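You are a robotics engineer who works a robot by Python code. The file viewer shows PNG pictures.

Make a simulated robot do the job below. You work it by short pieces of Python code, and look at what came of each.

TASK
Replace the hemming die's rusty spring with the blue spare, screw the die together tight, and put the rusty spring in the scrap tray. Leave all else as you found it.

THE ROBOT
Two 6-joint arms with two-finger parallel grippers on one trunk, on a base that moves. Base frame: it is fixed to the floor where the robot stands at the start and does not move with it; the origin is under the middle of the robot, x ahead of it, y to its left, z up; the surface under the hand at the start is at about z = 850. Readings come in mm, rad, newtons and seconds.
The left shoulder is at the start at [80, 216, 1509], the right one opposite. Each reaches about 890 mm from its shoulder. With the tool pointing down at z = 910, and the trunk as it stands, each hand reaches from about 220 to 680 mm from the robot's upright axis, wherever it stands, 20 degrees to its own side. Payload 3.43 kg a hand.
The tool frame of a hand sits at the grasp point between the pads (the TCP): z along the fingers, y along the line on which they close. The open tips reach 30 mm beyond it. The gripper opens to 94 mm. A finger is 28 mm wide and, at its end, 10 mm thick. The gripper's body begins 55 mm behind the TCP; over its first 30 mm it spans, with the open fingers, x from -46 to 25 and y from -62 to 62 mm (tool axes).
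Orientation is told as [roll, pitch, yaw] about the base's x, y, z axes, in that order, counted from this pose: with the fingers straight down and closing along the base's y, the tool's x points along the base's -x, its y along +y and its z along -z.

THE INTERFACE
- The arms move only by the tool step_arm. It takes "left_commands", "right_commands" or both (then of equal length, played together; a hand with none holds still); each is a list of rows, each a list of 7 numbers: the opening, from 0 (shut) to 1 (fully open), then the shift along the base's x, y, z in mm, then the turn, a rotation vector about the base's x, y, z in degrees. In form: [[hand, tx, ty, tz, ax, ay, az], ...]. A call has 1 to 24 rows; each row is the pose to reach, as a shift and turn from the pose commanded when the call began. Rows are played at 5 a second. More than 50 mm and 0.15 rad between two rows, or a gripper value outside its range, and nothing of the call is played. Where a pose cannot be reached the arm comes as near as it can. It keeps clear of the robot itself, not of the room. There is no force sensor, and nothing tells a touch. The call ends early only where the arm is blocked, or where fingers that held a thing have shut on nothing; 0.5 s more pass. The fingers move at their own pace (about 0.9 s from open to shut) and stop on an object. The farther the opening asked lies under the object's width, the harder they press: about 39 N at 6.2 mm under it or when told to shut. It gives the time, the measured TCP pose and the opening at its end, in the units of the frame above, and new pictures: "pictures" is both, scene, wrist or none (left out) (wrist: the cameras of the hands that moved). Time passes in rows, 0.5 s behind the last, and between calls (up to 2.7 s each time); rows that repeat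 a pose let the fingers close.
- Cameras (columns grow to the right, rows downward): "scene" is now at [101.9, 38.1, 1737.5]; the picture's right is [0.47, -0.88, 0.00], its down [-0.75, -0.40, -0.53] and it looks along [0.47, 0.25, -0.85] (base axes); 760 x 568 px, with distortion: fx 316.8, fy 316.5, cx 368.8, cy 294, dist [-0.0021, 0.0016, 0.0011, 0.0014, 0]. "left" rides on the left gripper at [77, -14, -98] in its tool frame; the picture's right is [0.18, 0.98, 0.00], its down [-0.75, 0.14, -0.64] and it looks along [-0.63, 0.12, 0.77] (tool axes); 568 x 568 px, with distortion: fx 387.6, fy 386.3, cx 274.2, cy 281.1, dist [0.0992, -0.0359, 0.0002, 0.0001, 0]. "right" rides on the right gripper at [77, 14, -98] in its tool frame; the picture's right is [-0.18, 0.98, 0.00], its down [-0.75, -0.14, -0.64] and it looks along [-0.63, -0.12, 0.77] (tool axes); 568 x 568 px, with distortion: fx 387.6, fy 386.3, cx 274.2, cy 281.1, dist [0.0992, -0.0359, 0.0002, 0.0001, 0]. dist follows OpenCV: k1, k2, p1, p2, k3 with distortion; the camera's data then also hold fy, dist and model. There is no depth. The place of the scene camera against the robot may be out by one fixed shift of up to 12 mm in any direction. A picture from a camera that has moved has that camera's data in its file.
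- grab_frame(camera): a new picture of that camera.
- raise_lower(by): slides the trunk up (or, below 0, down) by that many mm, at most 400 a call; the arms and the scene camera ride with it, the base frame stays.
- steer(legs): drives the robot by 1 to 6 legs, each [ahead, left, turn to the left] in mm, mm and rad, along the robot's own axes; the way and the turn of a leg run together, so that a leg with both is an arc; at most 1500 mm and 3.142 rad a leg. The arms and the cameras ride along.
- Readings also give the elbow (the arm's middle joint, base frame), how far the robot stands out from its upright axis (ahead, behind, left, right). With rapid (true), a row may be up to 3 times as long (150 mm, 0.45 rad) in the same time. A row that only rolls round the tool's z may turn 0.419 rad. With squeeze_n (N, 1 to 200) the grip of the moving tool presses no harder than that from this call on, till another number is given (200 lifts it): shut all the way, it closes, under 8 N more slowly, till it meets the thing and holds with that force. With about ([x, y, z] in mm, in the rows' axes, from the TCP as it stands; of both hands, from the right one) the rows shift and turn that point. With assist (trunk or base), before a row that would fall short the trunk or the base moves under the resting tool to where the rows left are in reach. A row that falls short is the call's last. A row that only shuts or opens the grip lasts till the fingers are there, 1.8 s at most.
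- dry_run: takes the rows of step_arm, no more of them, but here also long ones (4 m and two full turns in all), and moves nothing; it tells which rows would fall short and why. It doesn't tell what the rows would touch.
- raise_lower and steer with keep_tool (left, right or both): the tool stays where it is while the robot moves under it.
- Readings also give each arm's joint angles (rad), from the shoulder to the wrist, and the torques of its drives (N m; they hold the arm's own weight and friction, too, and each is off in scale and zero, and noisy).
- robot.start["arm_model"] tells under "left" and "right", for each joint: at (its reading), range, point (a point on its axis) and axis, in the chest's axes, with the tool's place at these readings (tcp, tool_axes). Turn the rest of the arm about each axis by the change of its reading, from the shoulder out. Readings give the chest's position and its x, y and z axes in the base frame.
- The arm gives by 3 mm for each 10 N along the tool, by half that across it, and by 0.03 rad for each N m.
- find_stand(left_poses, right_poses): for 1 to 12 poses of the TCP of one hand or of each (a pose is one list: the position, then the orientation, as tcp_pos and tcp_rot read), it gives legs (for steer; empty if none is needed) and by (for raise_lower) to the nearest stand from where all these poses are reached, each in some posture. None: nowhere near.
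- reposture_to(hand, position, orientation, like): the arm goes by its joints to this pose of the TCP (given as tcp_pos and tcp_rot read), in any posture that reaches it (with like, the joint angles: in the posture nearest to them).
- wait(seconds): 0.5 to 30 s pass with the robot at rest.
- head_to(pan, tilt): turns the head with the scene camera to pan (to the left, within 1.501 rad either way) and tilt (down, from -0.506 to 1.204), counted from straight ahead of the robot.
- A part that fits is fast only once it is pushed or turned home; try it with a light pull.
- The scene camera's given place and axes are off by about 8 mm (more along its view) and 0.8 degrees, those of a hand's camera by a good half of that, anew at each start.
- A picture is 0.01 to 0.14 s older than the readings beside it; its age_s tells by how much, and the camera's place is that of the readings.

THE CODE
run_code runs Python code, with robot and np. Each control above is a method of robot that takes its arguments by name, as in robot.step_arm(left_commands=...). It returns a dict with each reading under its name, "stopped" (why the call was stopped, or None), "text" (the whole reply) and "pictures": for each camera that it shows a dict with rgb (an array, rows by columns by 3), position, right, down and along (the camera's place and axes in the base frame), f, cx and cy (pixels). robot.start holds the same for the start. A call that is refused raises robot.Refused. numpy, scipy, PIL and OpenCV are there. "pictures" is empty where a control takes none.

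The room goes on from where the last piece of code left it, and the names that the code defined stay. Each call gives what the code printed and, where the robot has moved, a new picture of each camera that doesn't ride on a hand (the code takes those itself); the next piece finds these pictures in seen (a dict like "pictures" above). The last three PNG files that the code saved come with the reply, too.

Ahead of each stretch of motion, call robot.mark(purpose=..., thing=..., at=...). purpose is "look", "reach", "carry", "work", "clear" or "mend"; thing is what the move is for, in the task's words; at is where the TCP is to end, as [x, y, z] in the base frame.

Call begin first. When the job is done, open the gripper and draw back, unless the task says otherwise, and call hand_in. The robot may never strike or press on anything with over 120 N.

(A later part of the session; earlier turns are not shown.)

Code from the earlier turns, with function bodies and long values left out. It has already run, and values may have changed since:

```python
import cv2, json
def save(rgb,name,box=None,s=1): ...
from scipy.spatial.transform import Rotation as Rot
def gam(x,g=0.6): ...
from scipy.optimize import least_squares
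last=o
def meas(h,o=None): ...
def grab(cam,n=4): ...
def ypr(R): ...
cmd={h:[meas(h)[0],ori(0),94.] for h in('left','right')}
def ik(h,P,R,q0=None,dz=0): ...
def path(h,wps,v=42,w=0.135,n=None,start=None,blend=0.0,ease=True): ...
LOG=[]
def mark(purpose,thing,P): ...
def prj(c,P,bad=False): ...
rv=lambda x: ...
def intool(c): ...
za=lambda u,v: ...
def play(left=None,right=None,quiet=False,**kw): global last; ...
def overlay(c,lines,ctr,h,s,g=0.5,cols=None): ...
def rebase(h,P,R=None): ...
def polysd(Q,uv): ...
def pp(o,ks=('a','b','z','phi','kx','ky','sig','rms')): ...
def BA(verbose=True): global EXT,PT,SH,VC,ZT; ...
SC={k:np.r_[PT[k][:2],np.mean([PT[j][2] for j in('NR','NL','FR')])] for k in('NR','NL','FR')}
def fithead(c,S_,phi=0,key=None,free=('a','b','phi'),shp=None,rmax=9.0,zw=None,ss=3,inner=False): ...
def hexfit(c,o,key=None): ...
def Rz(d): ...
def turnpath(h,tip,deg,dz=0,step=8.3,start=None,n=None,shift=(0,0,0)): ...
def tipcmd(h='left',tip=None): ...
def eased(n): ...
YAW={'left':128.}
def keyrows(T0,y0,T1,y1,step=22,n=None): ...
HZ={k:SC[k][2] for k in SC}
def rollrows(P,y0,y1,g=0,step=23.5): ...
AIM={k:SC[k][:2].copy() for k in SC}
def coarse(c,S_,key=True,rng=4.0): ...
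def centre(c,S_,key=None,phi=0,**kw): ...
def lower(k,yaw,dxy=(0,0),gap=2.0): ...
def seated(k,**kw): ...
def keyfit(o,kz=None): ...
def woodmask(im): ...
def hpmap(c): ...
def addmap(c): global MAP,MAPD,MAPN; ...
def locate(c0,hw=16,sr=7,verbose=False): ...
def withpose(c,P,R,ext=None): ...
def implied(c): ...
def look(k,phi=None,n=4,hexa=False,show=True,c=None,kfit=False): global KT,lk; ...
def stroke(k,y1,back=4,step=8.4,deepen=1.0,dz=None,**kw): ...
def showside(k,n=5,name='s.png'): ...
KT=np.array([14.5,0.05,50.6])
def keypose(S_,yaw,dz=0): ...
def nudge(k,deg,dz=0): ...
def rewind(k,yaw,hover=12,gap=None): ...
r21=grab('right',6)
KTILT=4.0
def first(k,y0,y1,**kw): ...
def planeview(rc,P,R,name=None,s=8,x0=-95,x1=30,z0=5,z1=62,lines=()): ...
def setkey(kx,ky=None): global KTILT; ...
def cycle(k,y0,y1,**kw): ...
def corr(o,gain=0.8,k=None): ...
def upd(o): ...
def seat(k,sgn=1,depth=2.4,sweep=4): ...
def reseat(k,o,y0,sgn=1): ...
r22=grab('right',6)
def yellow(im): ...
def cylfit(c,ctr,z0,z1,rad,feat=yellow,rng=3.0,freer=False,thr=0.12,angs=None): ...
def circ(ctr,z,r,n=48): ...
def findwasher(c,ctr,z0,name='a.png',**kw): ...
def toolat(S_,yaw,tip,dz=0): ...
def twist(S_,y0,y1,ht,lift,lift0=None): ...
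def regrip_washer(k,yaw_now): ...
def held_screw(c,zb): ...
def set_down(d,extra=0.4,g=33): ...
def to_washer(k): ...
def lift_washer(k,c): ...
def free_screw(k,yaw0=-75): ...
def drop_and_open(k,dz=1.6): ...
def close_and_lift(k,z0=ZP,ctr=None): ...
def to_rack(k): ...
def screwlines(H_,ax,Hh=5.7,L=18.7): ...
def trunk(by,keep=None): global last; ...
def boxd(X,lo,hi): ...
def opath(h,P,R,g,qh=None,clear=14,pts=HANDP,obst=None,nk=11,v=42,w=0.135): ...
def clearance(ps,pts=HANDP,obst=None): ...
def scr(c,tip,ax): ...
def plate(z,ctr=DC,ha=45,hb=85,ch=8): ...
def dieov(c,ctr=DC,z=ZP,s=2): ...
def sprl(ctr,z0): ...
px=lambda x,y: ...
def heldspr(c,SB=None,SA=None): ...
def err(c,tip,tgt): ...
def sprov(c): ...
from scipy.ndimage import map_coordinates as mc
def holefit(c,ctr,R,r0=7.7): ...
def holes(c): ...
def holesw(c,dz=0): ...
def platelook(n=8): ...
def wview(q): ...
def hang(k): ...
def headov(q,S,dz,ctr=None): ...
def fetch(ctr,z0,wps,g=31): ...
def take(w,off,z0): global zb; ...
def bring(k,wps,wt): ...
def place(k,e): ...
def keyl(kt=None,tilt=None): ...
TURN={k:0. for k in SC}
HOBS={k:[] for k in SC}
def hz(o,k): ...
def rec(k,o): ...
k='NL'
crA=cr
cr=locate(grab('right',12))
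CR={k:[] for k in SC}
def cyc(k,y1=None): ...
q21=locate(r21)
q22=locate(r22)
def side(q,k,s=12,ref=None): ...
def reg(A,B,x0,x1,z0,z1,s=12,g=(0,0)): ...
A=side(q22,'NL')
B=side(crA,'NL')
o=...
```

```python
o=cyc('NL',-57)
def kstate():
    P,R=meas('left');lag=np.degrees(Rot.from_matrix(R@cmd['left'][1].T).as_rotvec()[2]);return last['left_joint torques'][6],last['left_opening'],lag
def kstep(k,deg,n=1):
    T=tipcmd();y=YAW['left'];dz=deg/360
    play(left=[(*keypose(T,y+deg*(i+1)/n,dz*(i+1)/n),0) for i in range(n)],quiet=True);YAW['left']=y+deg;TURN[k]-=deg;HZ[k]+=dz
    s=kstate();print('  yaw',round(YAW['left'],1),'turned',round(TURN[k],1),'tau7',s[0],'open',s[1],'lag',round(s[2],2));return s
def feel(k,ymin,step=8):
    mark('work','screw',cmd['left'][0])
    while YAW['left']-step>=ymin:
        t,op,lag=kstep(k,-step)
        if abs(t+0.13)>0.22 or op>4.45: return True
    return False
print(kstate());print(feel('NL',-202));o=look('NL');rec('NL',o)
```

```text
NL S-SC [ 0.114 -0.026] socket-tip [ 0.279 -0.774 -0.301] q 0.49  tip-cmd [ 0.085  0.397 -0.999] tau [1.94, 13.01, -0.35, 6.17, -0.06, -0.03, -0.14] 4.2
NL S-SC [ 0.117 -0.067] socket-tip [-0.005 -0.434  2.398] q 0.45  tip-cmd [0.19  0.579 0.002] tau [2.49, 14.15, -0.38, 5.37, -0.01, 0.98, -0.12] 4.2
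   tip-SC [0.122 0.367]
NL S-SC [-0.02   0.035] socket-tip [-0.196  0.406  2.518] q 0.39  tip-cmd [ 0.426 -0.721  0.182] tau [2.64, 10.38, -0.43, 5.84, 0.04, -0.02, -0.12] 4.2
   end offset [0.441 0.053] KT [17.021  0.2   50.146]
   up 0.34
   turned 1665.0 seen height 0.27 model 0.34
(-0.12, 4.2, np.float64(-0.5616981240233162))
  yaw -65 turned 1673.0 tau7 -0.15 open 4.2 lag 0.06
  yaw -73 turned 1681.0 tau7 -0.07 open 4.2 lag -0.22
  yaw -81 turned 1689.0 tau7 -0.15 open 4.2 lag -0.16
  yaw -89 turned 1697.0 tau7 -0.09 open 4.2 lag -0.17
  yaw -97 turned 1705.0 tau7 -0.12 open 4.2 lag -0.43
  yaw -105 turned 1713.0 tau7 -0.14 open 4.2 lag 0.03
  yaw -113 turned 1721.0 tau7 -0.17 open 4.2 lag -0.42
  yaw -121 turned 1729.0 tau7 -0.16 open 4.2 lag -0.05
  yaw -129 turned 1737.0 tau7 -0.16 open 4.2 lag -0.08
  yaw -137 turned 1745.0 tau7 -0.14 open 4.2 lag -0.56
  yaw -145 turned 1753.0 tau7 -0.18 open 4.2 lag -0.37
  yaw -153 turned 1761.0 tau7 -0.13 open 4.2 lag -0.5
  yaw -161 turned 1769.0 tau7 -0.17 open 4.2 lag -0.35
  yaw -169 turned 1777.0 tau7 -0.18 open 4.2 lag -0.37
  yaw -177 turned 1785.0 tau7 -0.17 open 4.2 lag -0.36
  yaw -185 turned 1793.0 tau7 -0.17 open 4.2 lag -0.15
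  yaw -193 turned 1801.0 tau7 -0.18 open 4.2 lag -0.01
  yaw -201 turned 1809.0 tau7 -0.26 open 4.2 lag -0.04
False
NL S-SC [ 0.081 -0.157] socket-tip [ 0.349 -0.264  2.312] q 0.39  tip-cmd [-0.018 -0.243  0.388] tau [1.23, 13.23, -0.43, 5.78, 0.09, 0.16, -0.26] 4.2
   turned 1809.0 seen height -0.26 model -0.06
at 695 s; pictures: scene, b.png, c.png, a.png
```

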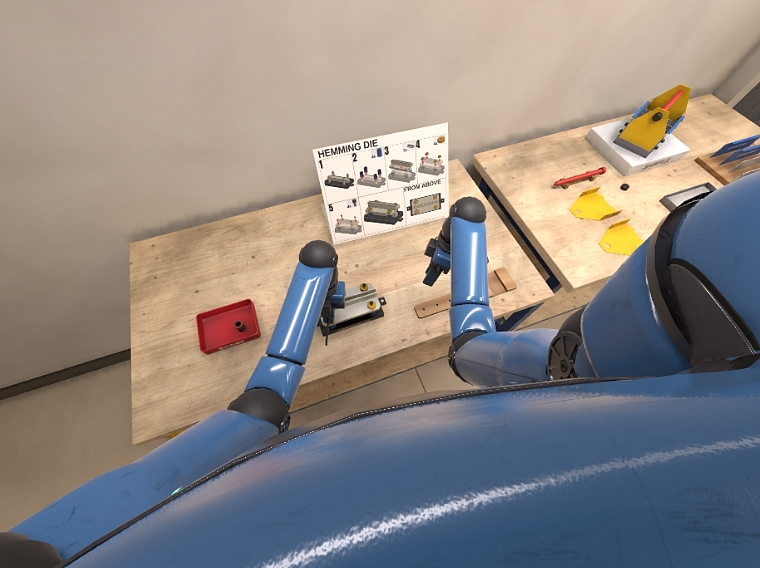

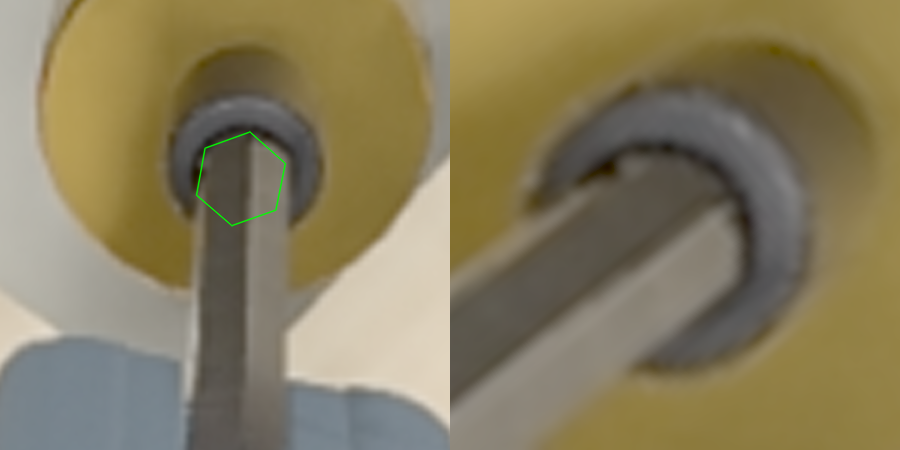

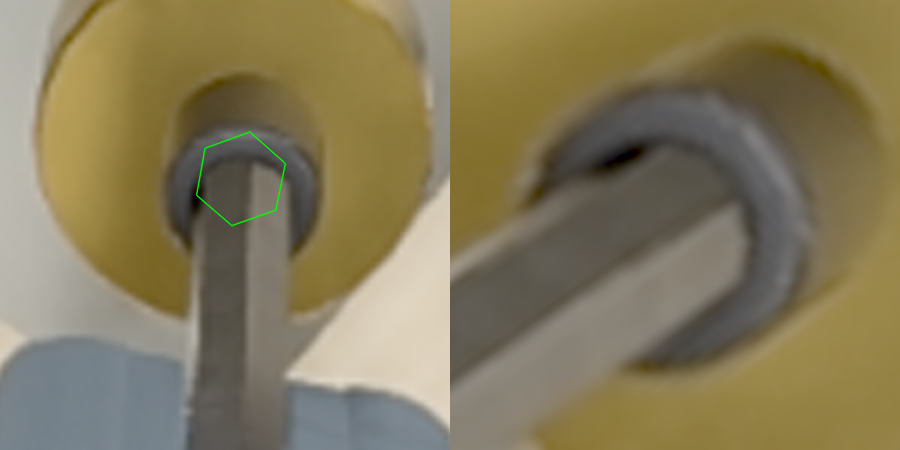

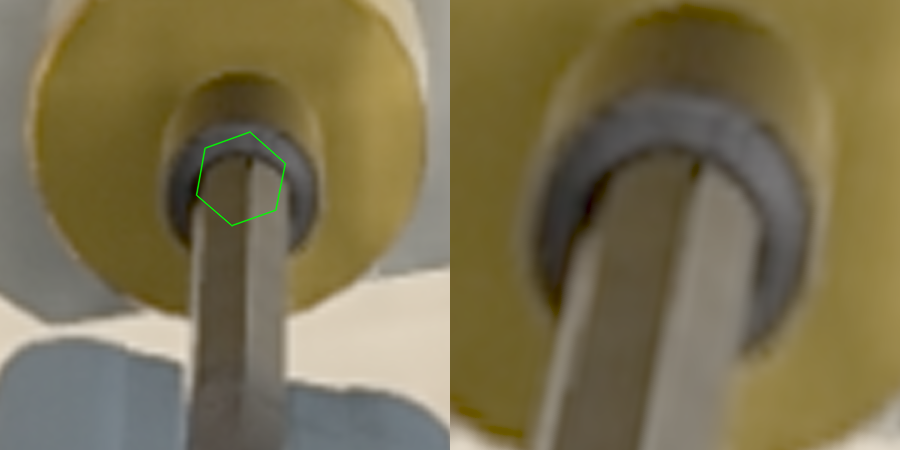

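```python
print([ (y,ik('left',*keypose(tipcmd(),y))[2]) for y in(-201,-204,-206)])
k='NL';y0=YAW['left']+65
rewind(k,y0,hover=8,gap=1.5);o=seat(k,-1,sweep=3,depth=2.4);assert o['d'][2]>1.1
TURN[k]-=2;print(kstate())
for i in range(6):
    t,op,lag=kstep(k,-4)
    if t<-0.75 or op>4.45: break
o=look(k)
```

```text
[(-201, 0.086), (-204, 0.035), (-206, 0.001)]
NL S-SC [ 0.273 -0.213] socket-tip [ 0.039  0.445 -1.651] q 0.45  tip-cmd [ 0.483 -1.008  0.151] tau [1.85, 12.49, -0.34, 6.25, 0.17, 0.11, -0.12] 4.2
NL S-SC [ 0.26  -0.304] socket-tip [0.147 0.131 1.948] q 0.42  tip-cmd [ 0.488 -1.218  0.452] tau [1.83, 10.8, -0.44, 4.85, 0.03, 0.1, -0.21] 4.2
   tip-SC [ 0.113 -0.435]
(-0.21, 4.2, np.float64(-0.24694286685816721))
  yaw -143 turned 1811.0 tau7 -0.27 open 4.2 lag -0.18
  yaw -147 turned 1815.0 tau7 -0.23 open 4.2 lag 0.01
  yaw -151 turned 1819.0 tau7 -0.29 open 4.3 lag 0.09
  yaw -155 turned 1823.0 tau7 -0.38 open 4.3 lag 0.11
  yaw -159 turned 1827.0 tau7 -0.38 open 4.3 lag 0.44
  yaw -163 turned 1831.0 tau7 -0.49 open 4.3 lag 0.46
NL S-SC [ 0.068 -0.236] socket-tip [ 0.43  -0.325  1.976] q 0.42  tip-cmd [ 0.012 -0.693  0.424] tau [2.17, 13.41, -0.32, 6.47, 0.37, 0.27, -0.49] 4.3
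at 702 s; pictures: scene, b.png, c.png, a.png
```

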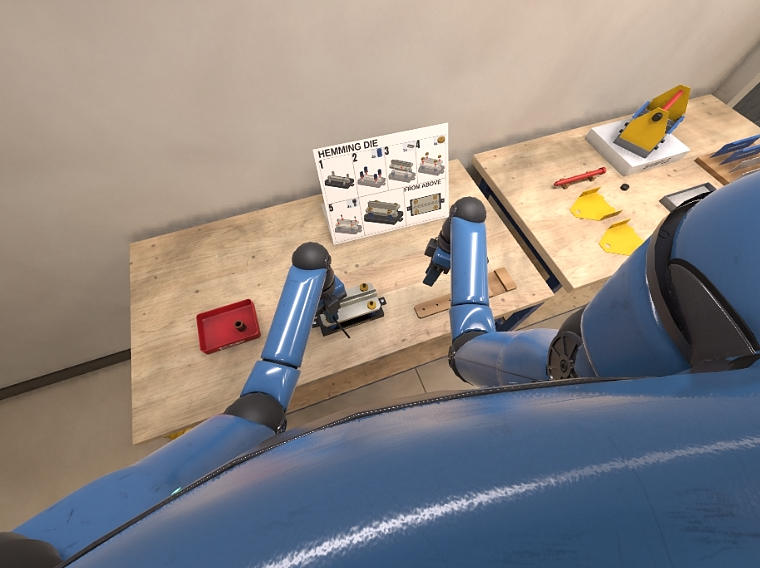

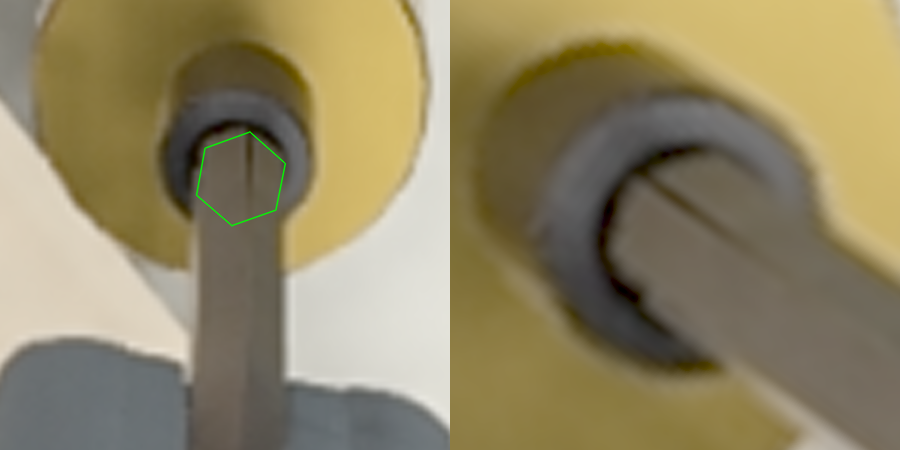

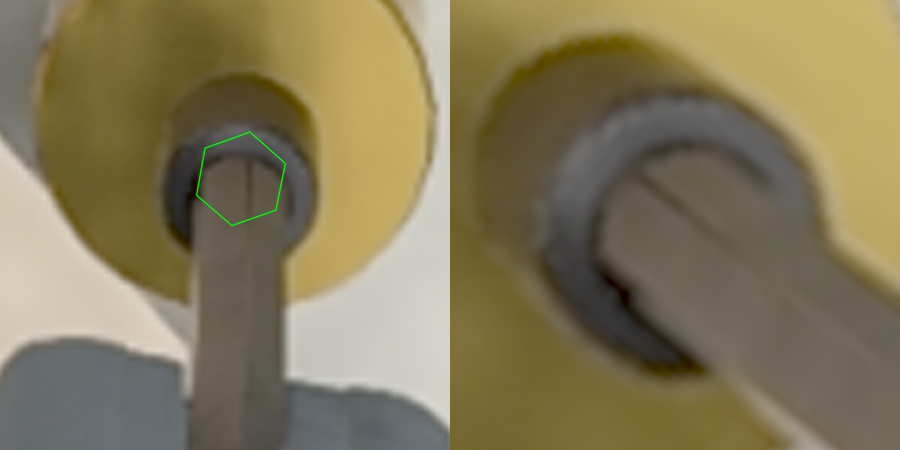

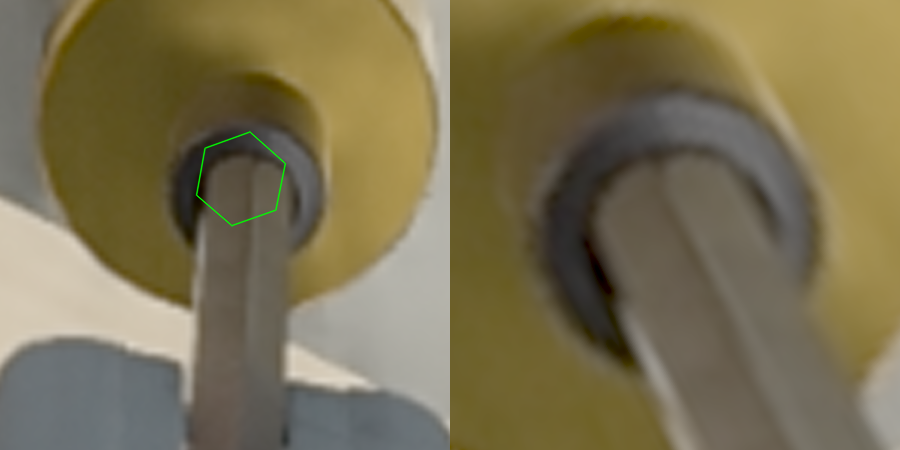

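```python
def kstep(k,deg,n=1,deep=0):
    T=tipcmd();y=YAW['left'];dz=deg/360
    play(left=[(*keypose(T,y+deg*(i+1)/n,(dz-deep)*(i+1)/n),0) for i in range(n)],quiet=True);YAW['left']=y+deg;TURN[k]-=deg;HZ[k]+=dz
    s=kstate();print('  yaw',round(YAW['left'],1),'turned',round(TURN[k],1),'tau7',s[0],'open',s[1],'lag',round(s[2],2));return s
for i in range(7):
    t,op,lag=kstep(k,-4,deep=0.5 if i==0 else 0)
    if t<-0.85 or op>4.55: break
o=look(k)
```

```text
yaw -167 turned 1835.0 tau7 -0.47 open 4.3 lag 0.19
  yaw -171 turned 1839.0 tau7 -0.59 open 4.3 lag 0.68
  yaw -175 turned 1843.0 tau7 -0.61 open 4.3 lag 0.47
  yaw -179 turned 1847.0 tau7 -0.61 open 4.3 lag 1.02
  yaw -183 turned 1851.0 tau7 -0.65 open 4.3 lag 0.93
  yaw -187 turned 1855.0 tau7 -0.7 open 4.3 lag 1.11
  yaw -191 turned 1859.0 tau7 -0.73 open 4.3 lag 1.15
NL S-SC [-0.089 -0.07 ] socket-tip [ 0.548 -0.487  2.244] q 0.41  tip-cmd [-0.262 -0.366  0.656] tau [2.17, 13.67, -0.4, 5.52, -0.29, -0.14, -0.73] 4.3
at 706 s; pictures: scene, a.png
```

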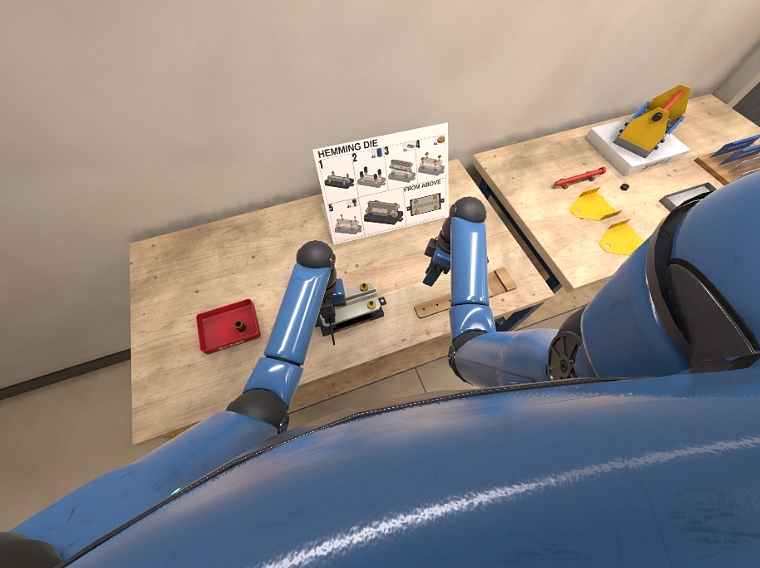

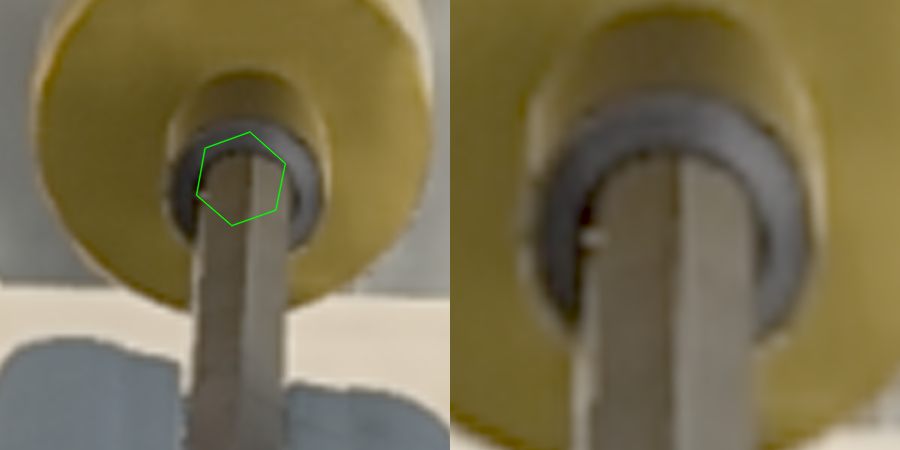

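```python
prev=None;n=0
for o_,cm in LOG:
    if o_['time_s']>395: break
    tip=cm['left'][0]+cm['left'][1]@np.array([13,0,50.6]);kk=min(SC,key=lambda q:np.linalg.norm(SC[q]-tip))
    if np.linalg.norm((SC[kk]-tip)[:2])<6 and tip[2]<SC[kk][2]-0.5:
        print(kk,round(o_['time_s'],1),'yaw',round(ypr(cm['left'][1])[0],1),'z',round(tip[2]-SC[kk][2],1),'tau7',o_['left_joint torques'][6],o_['left_opening'])
```

```text
NL 29.4 yaw -180.0 z -3.9 tau7 -0.13 4.2
NL 30.5 yaw -168.0 z -3.9 tau7 -0.09 4.2
NL 31.6 yaw -153.0 z -3.9 tau7 -0.1 4.2
NL 32.9 yaw -128.0 z -3.9 tau7 -0.07 4.2
NL 36.5 yaw 0.0 z -3.4 tau7 -0.05 4.2
NL 40.0 yaw 128.0 z -3.0 tau7 -0.09 4.2
NL 46.0 yaw -179.0 z -2.8 tau7 -0.09 4.2
NL 46.8 yaw -174.0 z -2.8 tau7 -0.11 4.2
NL 52.2 yaw 19.1 z -2.2 tau7 -0.05 4.2
NL 55.2 yaw 130.0 z -1.9 tau7 -0.09 4.2
NL 62.0 yaw -174.0 z -0.9 tau7 -0.16 4.2
NL 67.2 yaw 19.1 z -1.4 tau7 -0.06 4.2
NL 70.3 yaw 130.0 z -1.1 tau7 -0.1 4.2
FR 135.2 yaw -178.0 z -0.9 tau7 -0.17 4.2
FR 135.9 yaw -172.0 z -0.9 tau7 -0.04 4.2
FR 141.0 yaw 21.9 z -1.4 tau7 -0.07 4.2
FR 143.9 yaw 125.0 z -1.1 tau7 -0.11 4.2
FR 154.9 yaw 22.6 z -0.7 tau7 -0.06 4.2
NR 224.8 yaw -177.0 z -2.1 tau7 -0.07 4.2
NR 230.1 yaw 18.2 z -2.1 tau7 -0.11 4.2
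NR 232.9 yaw 122.0 z -1.8 tau7 -0.1 4.2
NR 238.6 yaw -179.0 z -1.3 tau7 -0.1 4.2
NR 243.7 yaw 17.5 z -1.3 tau7 -0.07 4.2
NR 246.5 yaw 122.0 z -1.0 tau7 -0.12 4.2
FL 310.5 yaw -177.0 z -2.2 tau7 -0.1 4.2
FL 315.7 yaw 18.0 z -2.1 tau7 -0.04 4.2
FL 318.8 yaw 130.0 z -1.8 tau7 -0.1 4.2
FL 324.7 yaw -171.0 z -1.2 tau7 -0.11 4.2
FL 329.8 yaw 25.5 z -1.0 tau7 -0.05 4.2
FL 332.7 yaw 130.0 z -0.7 tau7 -0.11 4.2
at 706 s; pictures: none, as the robot has not moved
```

```python
for i in range(2):
    t,op,lag=kstep(k,-6)
    if t<-1.0 or op>4.55: break
o=look(k,show='b.png');ypk=YAW['left']
kstep(k,4);o=look(k)
```

```text
yaw -197 turned 1865.0 tau7 -0.84 open 4.4 lag 1.03
  yaw -203 turned 1871.0 tau7 -0.9 open 4.4 lag 1.37
NL S-SC [ 0.035 -0.152] socket-tip [ 0.54  -0.672  2.243] q 0.4  tip-cmd [-0.131 -0.263  0.657] tau [3.1, 14.29, -0.38, 5.59, -0.54, 0.2, -0.9] 4.4
  yaw -199 turned 1867.0 tau7 -0.13 open 4.2 lag -0.37
NL S-SC [-0.041  0.039] socket-tip [ 0.574 -0.597  2.256] q 0.4  tip-cmd [-0.241 -0.146  0.644] tau [2.41, 14.52, -0.29, 5.84, -0.26, 0.41, -0.13] 4.2
at 708 s; pictures: scene, b.png, a.png
```

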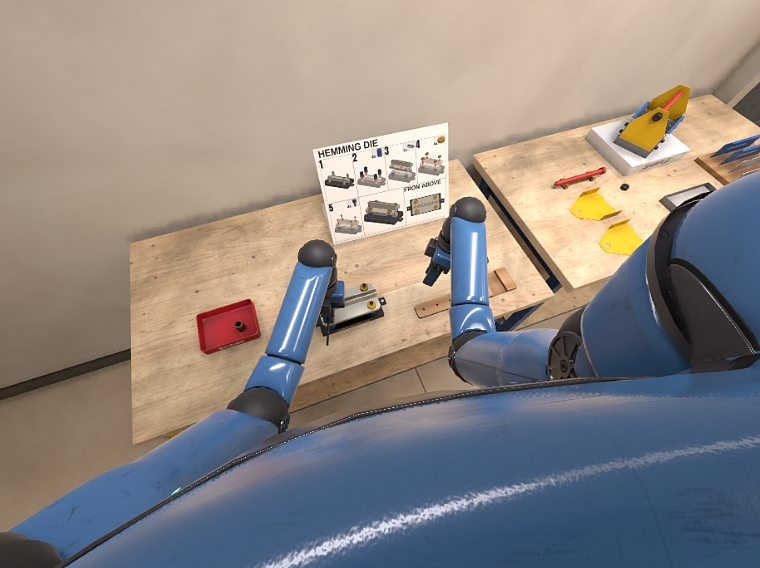

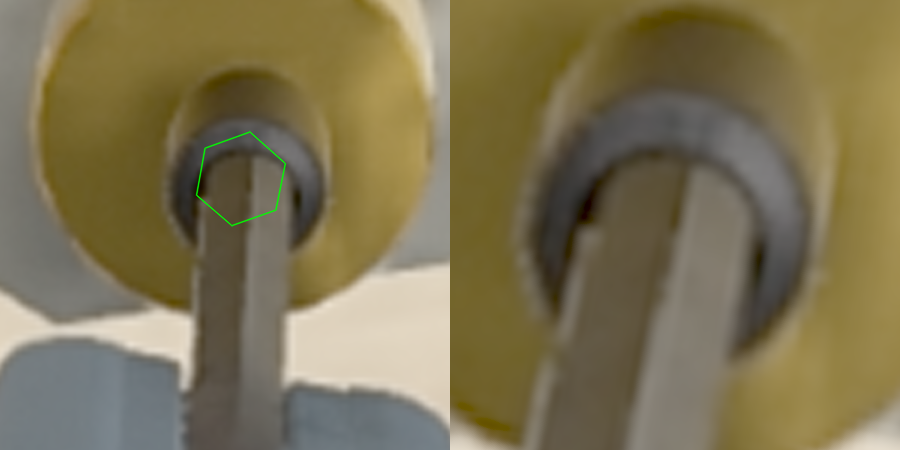

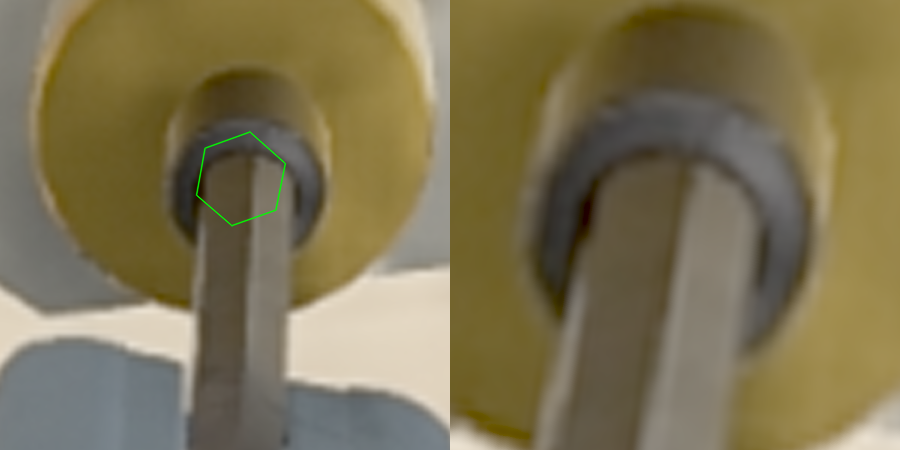

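```python
TURN[k]+=4;HZ[k]-=4/360;upd(o)
rewind(k,ypk+67,hover=8,gap=1.3);o=seat(k,-1,sweep=3,depth=2.8);assert o['d'][2]>1.6
TURN[k]-=4;print(kstate())
t,op,lag=kstep(k,-12,2)
for i in range(5):
    if t<-1.25 or op>4.75: break
    t,op,lag=kstep(k,-4)
o=look(k)
```

```text
end offset [0.73  0.374] KT [17.471  0.2   50.083]
NL S-SC [ 0.117 -0.271] socket-tip [-0.075  0.512 -1.393] q 0.45  tip-cmd [ 0.442 -1.133  0.093] tau [1.99, 12.59, -0.41, 6.47, 0.17, 0.09, -0.16] 4.1
NL S-SC [ 0.042 -0.208] socket-tip [0.131 0.127 0.813] q 0.43  tip-cmd [ 0.314 -1.195  1.987] tau [3.11, 10.87, -0.42, 3.74, -0.38, 0.14, -0.24] 4.1
   tip-SC [-0.089 -0.336]
Traceback (most recent call last):
  File "code167", line 2, in <module>
    rewind(k,ypk+67,hover=8,gap=1.3);o=seat(k,-1,sweep=3,depth=2.8);assert o['d'][2]>1.6
                                                                           ^^^^^^^^^^^^^
AssertionError
at 712 s; pictures: scene, b.png, c.png
```

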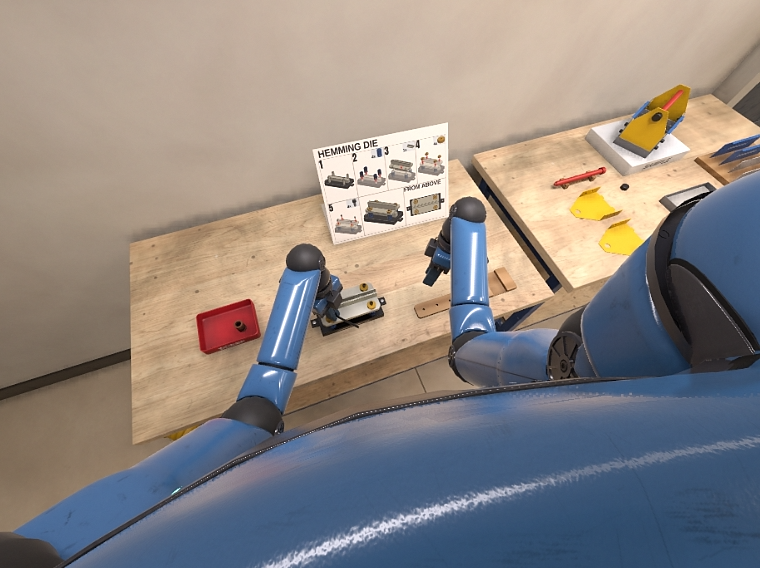

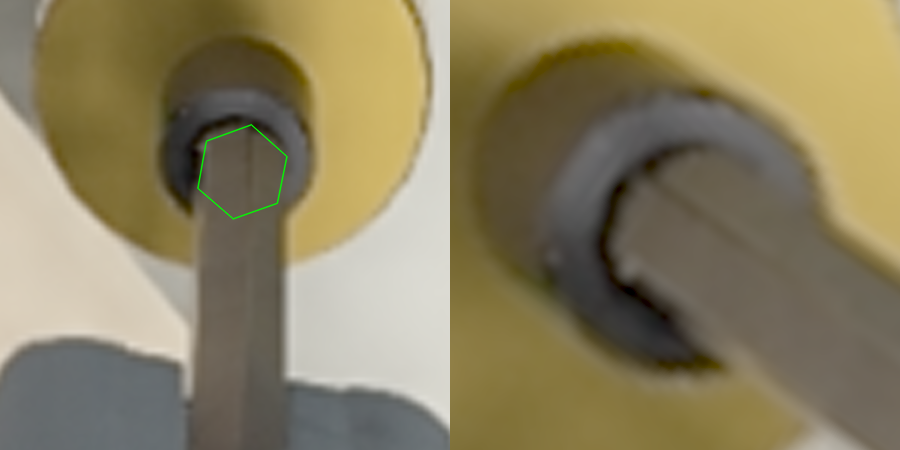

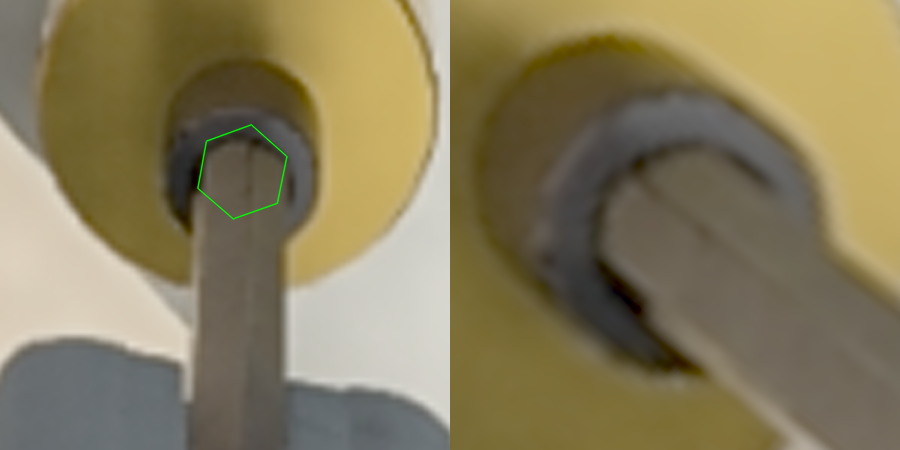

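```python
o=nudge(k,4);print(kstate())
```

```text
NL S-SC [ 0.203 -0.328] socket-tip [0.118 0.087 2.055] q 0.37  tip-cmd [ 0.488 -1.275  0.745] tau [2.4, 11.57, -0.35, 4.45, 0.03, 0.1, -0.1] 4.1
(-0.1, 4.1, np.float64(-0.4071738895734808))
at 713 s; pictures: scene, c.png
```

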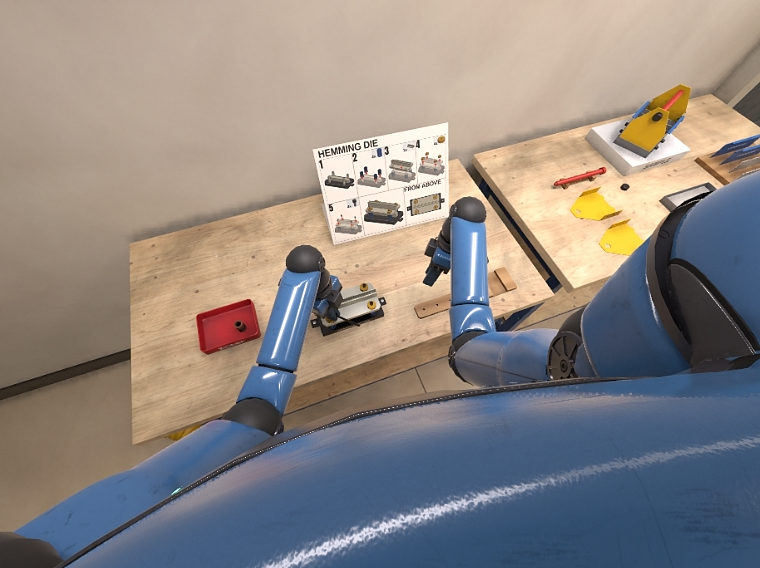

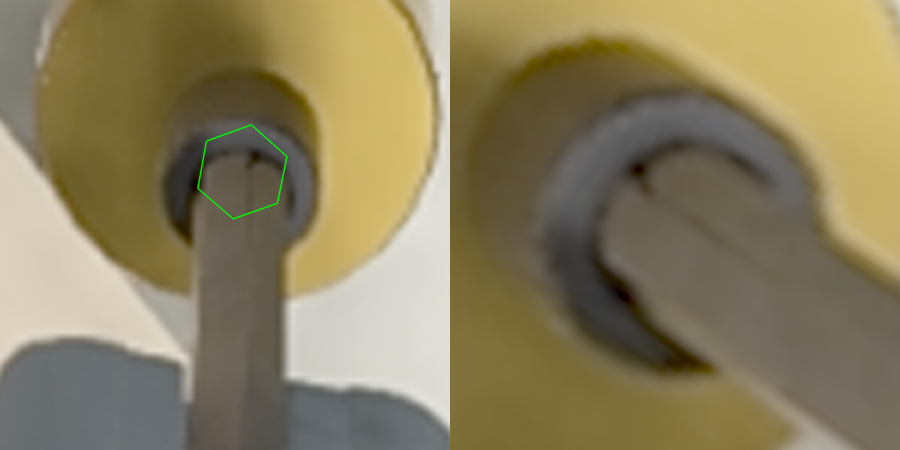

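```python
TURN[k]=1863;mark('work','screw',cmd['left'][0])
t,op,lag=kstep(k,-16,3)
for i in range(7):
    if t<-1.3 or op>4.75: break
    t,op,lag=kstep(k,-4)
o=look(k)
```

```text
yaw -151 turned 1879 tau7 -1.02 open 4.5 lag 1.29
  yaw -155 turned 1883 tau7 -1.07 open 5.1 lag 1.33
NL S-SC [-0.147 -0.402] socket-tip [ 0.362 -0.001  2.081] q 0.41  tip-cmd [-0.105 -1.261  0.719] tau [2.69, 12.43, -0.33, 5.55, -0.32, -0.15, -1.07] 5.1
at 715 s; pictures: scene, a.png
```

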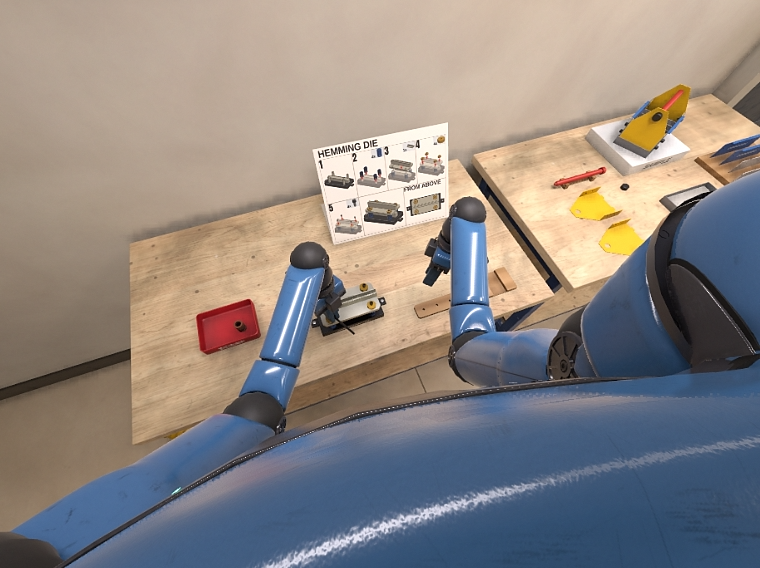

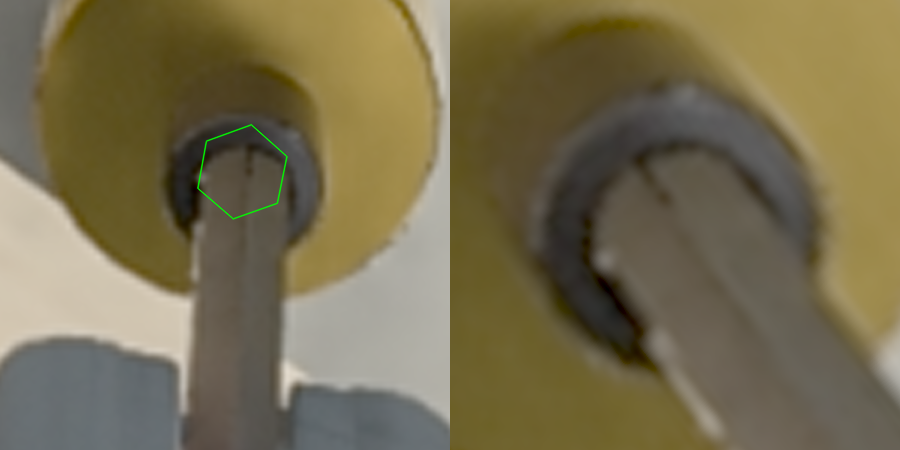

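```python
def leave(k,k2,y0,back=7):
    T=tipcmd();y=YAW['left']+back
    ps=[(*keypose(T,y-back/2),0),(*keypose(T,y),0)];P0,Ra,_=ps[-1]
    ps+=[(P0+[0,0,z],Ra,0) for z in(3,10,949-T[2])]
    P1,R1=keypose(np.r_[AIM[k2],HZ[k2]+18],y0);ya=y+np.clip(y0-y,-20,20)
    ps+=path('left',[(P1,R1@Rz(y0-ya),0)],start=ps[-1],v=35)
    ps+=[(P1,R1@Rz((y0-ya)*(1-t)),0) for t in eased(int(np.ceil(abs(y0-ya)/23.5))+1)]
    KP_=np.array([KT,KT+rv([0,KTILT,0])@[-93,0,-30]]);print('lowest key point on the way',min((P+KP_@R.T)[:,2].min() for P,R,g in ps[4:]))
    mark('reach','screw',P1-[0,0,20]);play(left=ps,quiet=True);YAW['left']=y0
    return look(k2,n=8,hexa=True)
for q in('FL','FR','NR'): HZ[q]=SC[q][2]+4.95
for q in('FL','FR','NR'):
    qq=None;ok=[]
    for y in list(range(-155,-225,-2)):
        qq,e_,m=ik('left',*keypose(np.r_[AIM[q],935],y),qq);ok.append((y,m))
    qq=None
    for y in list(range(-155,150,2)):
        qq,e_,m=ik('left',*keypose(np.r_[AIM[q],945],y),qq);ok.append((y,m))
    ok.sort();g=[y for y,m in ok if m>0.03];print(q,g[0],g[-1],len(g)==(g[-1]-g[0])//2+2)
o=leave('NL','FL',121)
save(overlay(intool(o['c']),keyl()[6:7],(277,150),45,9,g=.7),'b.png')
```

```text
FL -199 139 True
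FR -209 127 True
NR -213 123 True
lowest key point on the way 949.0
FL S-SC [-0.257  0.464] socket-tip [ -1.17   -0.384 -17.154] q 0.42 (-0.7, 0.42, 2.35) tip-cmd [ 1.413 -0.251 -0.846] tau [1.62, 16.08, -0.39, 5.68, -0.16, -0.08, -0.13] 4.4
at 719 s; pictures: scene, a.png, b.png
```

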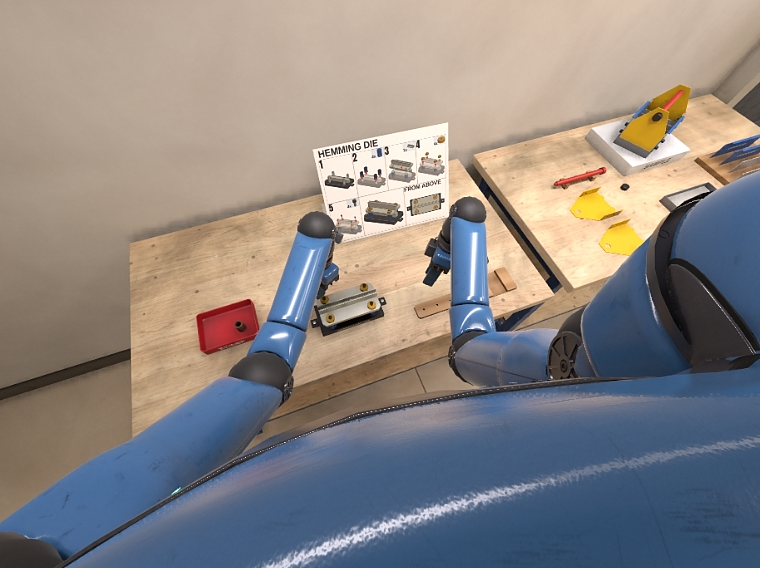

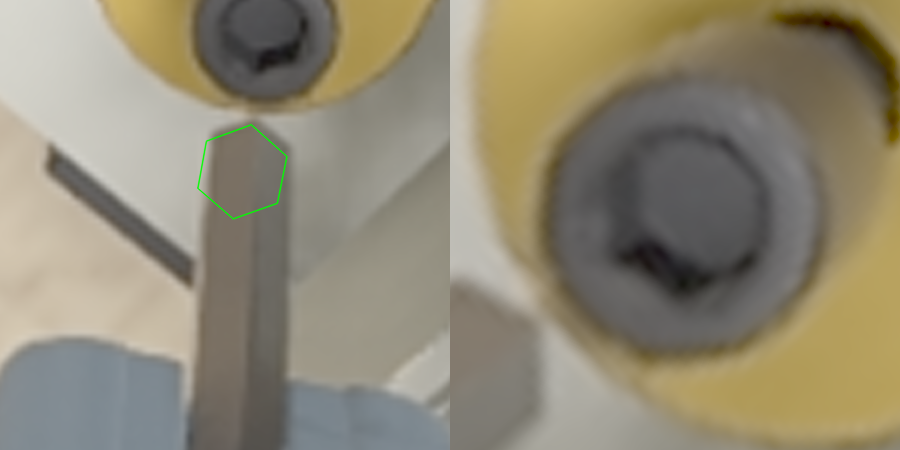

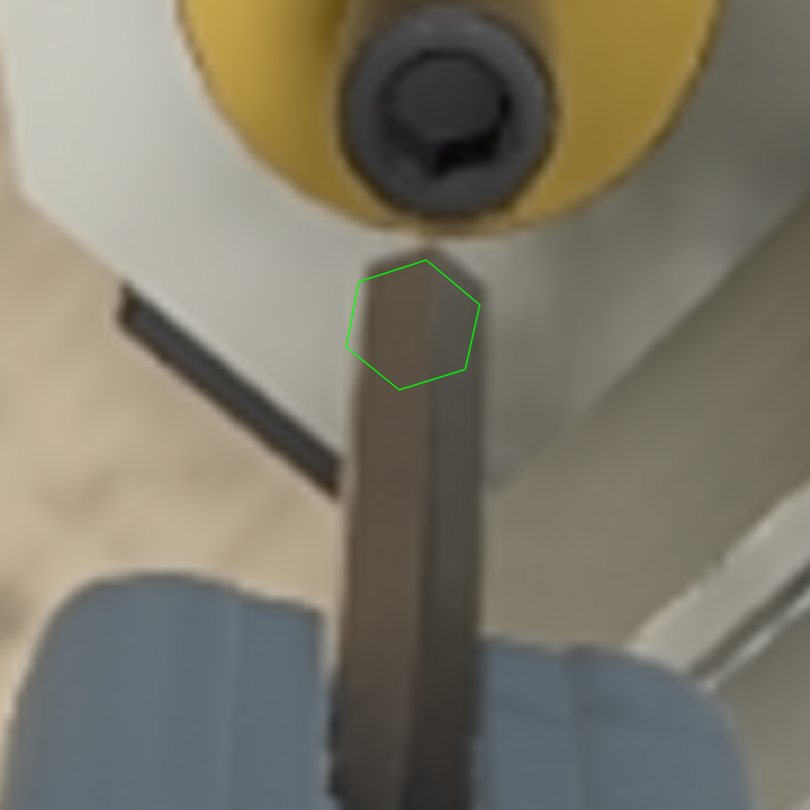

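```python
setkey(KT[0]+0.35,0.38)
k='FL';o=first(k,121,-196);TURN[k]=121-5+196;upd(o);rec(k,o)
def cyc(k,r=300,y1=None):
    y0=YAW['left']+r+5;y1=YAW['left'] if y1 is None else y1
    o=cycle(k,y0,y1,deepen=0.1);TURN[k]+=y0-5-y1;rec(k,o);return o
assert abs(HOBS[k][-1][2]-(HZ[k]-SC[k][2]))<0.6
o=cyc(k)
```

```text
FL S-SC [-0.291  0.257] socket-tip [-0.945 -1.007 -1.882] q 0.41  tip-cmd [1.154 0.164 0.082] tau [1.67, 16.24, -0.43, 5.99, -0.07, -0.04, -0.06] 4.4
FL S-SC [-0.07   0.044] socket-tip [ 0.116 -0.408  2.508] q 0.36  tip-cmd [ 0.96   0.278 -0.358] tau [1.31, 15.69, -0.33, 6.27, 0.04, 0.03, -0.14] 4.4
   tip-SC [-0.186  0.452]
FL S-SC [-0.208 -0.058] socket-tip [ 0.313 -0.182  2.643] q 0.3  tip-cmd [-0.022 -0.976  0.007] tau [3.5, 16.38, -0.39, 5.69, -0.51, -0.32, -0.1] 4.4
   end offset [0.346 0.085] KT [17.821  0.38  50.034]
   turned 312 seen height 4.42 model 4.09
FL S-SC [-0.218  0.361] socket-tip [-0.524 -0.213 -1.505] q 0.45  tip-cmd [ 0.807 -0.526 -0.295] tau [2.16, 16.19, -0.34, 5.71, -0.12, -0.04, -0.18] 4.4
FL S-SC [-0.028  0.063] socket-tip [ 0.099 -0.605  2.912] q 0.4  tip-cmd [ 0.694 -0.162 -0.762] tau [1.52, 16.33, -0.33, 5.76, -0.03, 0.32, -0.13] 4.4
   tip-SC [-0.127  0.669]
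FL S-SC [-0.221 -0.113] socket-tip [ 0.384 -0.228  2.503] q 0.33  tip-cmd [-0.105 -0.985 -0.253] tau [4.02, 16.71, -0.32, 6.24, -0.58, -0.27, -0.09] 4.4
   end offset [0.426 0.108] KT [17.821  0.38  50.034]
   up 3.26
   turned 612 seen height 3.6 model 3.26
at 744 s; pictures: scene, b.png, c.png, a.png
```

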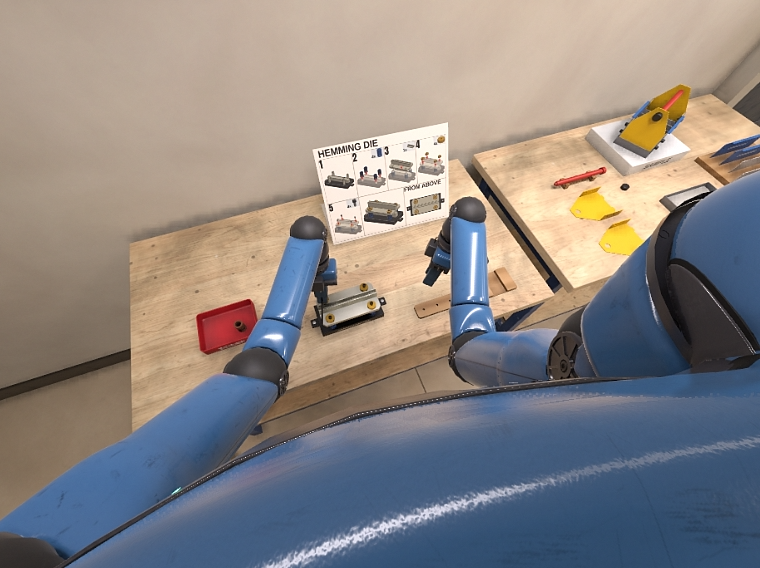

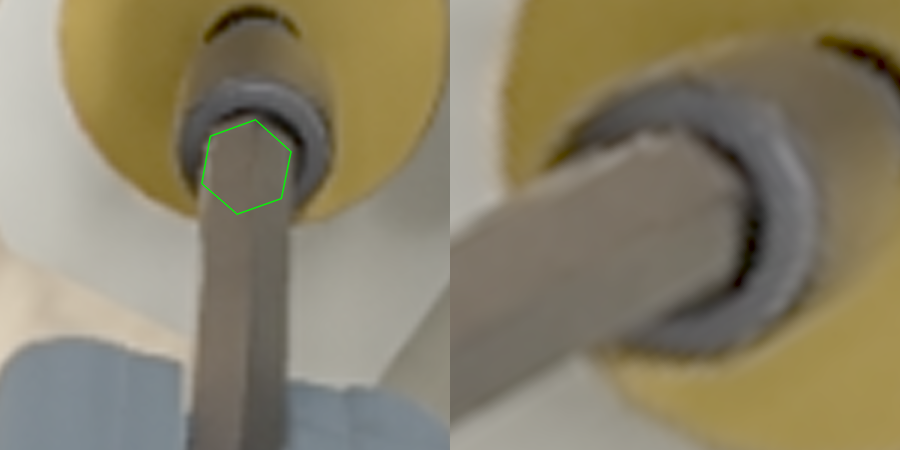

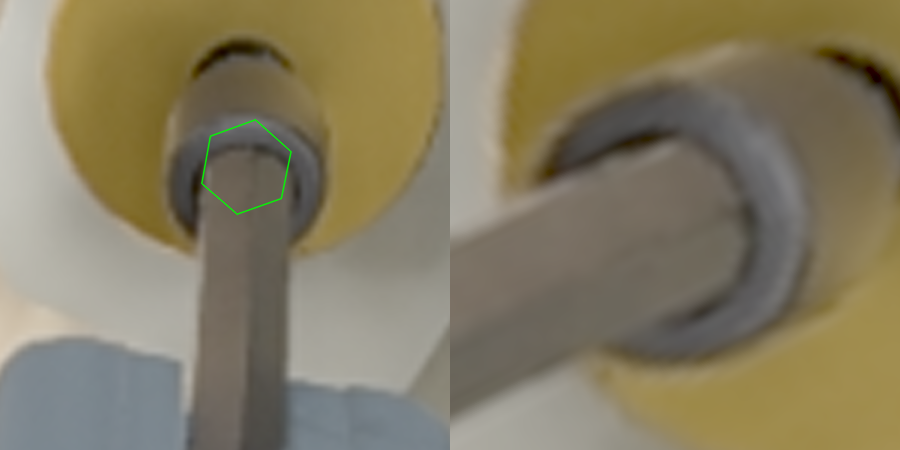

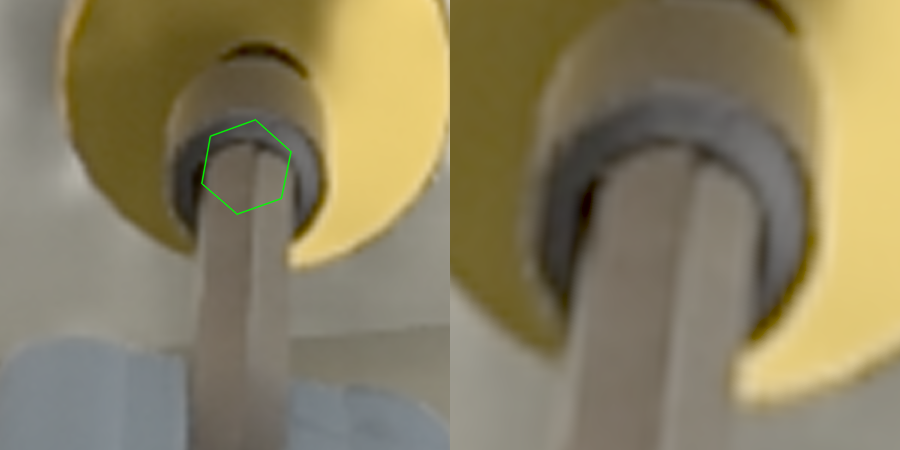

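```python
AIM['FL']=AIM['FL']+[0,-0.5]
def tighten(k,ymin):
    op0=last['left_opening'];y0=YAW['left']+305;o=cyc(k,300,y0-5-(1845-TURN[k]));t,op,lag=kstate();print('  at',TURN[k],t,op,lag)
    while t>-0.96 and op<op0+0.35:
        d=float(np.clip(round((1.0+t)/0.0115),3,16))
        if YAW['left']-d<ymin: print('end of travel');break
        t,op,lag=kstep(k,-d,int(np.ceil(d/6)))
    o=look(k);rec(k,o);PEAK[k]=(TURN[k],t);return o
PEAK={'NL':(1883,-1.07)}
for r in(300,240,240,240): o=cyc(k,r)
assert abs(HOBS[k][-1][2]-(HZ[k]-SC[k][2]))<0.6
o=tighten(k,-197)
```

```text
FL S-SC [-0.11   0.194] socket-tip [-1.135 -0.031 -1.283] q 0.42  tip-cmd [ 1.525 -0.375 -0.517] tau [2.04, 16.08, -0.48, 6.25, -0.1, -0.04, -0.14] 4.4
FL S-SC [-0.154  0.031] socket-tip [ 0.152 -0.615  1.755] q 0.45  tip-cmd [1.109 0.103 0.395] tau [1.21, 15.56, -0.48, 6.15, 0.02, 0.0, -0.11] 4.4
   tip-SC [-0.305  0.646]
FL S-SC [-0.113 -0.128] socket-tip [ 0.596 -0.297  2.25 ] q 0.34  tip-cmd [-0.209 -0.431 -0.   ] tau [2.82, 16.98, -0.28, 6.56, -0.56, 0.53, -0.15] 4.4
   end offset [0.644 0.115] KT [18.185  0.38  49.983]
   up 2.43
   turned 912 seen height 2.58 model 2.43
FL S-SC [0.21  0.287] socket-tip [-0.295 -0.932 -1.697] q 0.48  tip-cmd [ 1.005  0.618 -0.103] tau [1.71, 14.83, -0.4, 6.47, -0.22, 0.14, -0.12] 4.4
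FL S-SC [ 0.002 -0.021] socket-tip [-0.526 -0.126  0.164] q 0.45  tip-cmd [1.303 0.415 1.986] tau [0.7, 13.03, -0.59, 5.24, 0.48, 0.67, -0.11] 4.4
   tip-SC [0.529 0.105]
FL S-SC [ 0.029 -0.035] socket-tip [-0.528 -0.312  0.309] q 0.45  tip-cmd [1.331 0.587 1.841] tau [0.39, 13.07, -0.41, 4.97, 0.57, 0.65, -0.11] 4.4
Traceback (most recent call last):
  File "code172", line 10, in <module>
    for r in(300,240,240,240): o=cyc(k,r)
                                 ~~~^^^^^
  File "code171", line 5, in cyc
    o=cycle(k,y0,y1,deepen=0.1);TURN[k]+=y0-5-y1;rec(k,o);return o
  File "code65", line 14, in cycle
    assert o['d'][2]>1.1
           ^^^^^^^^^^^^^
AssertionError
at 764 s; pictures: scene, a.png, b.png, c.png
```

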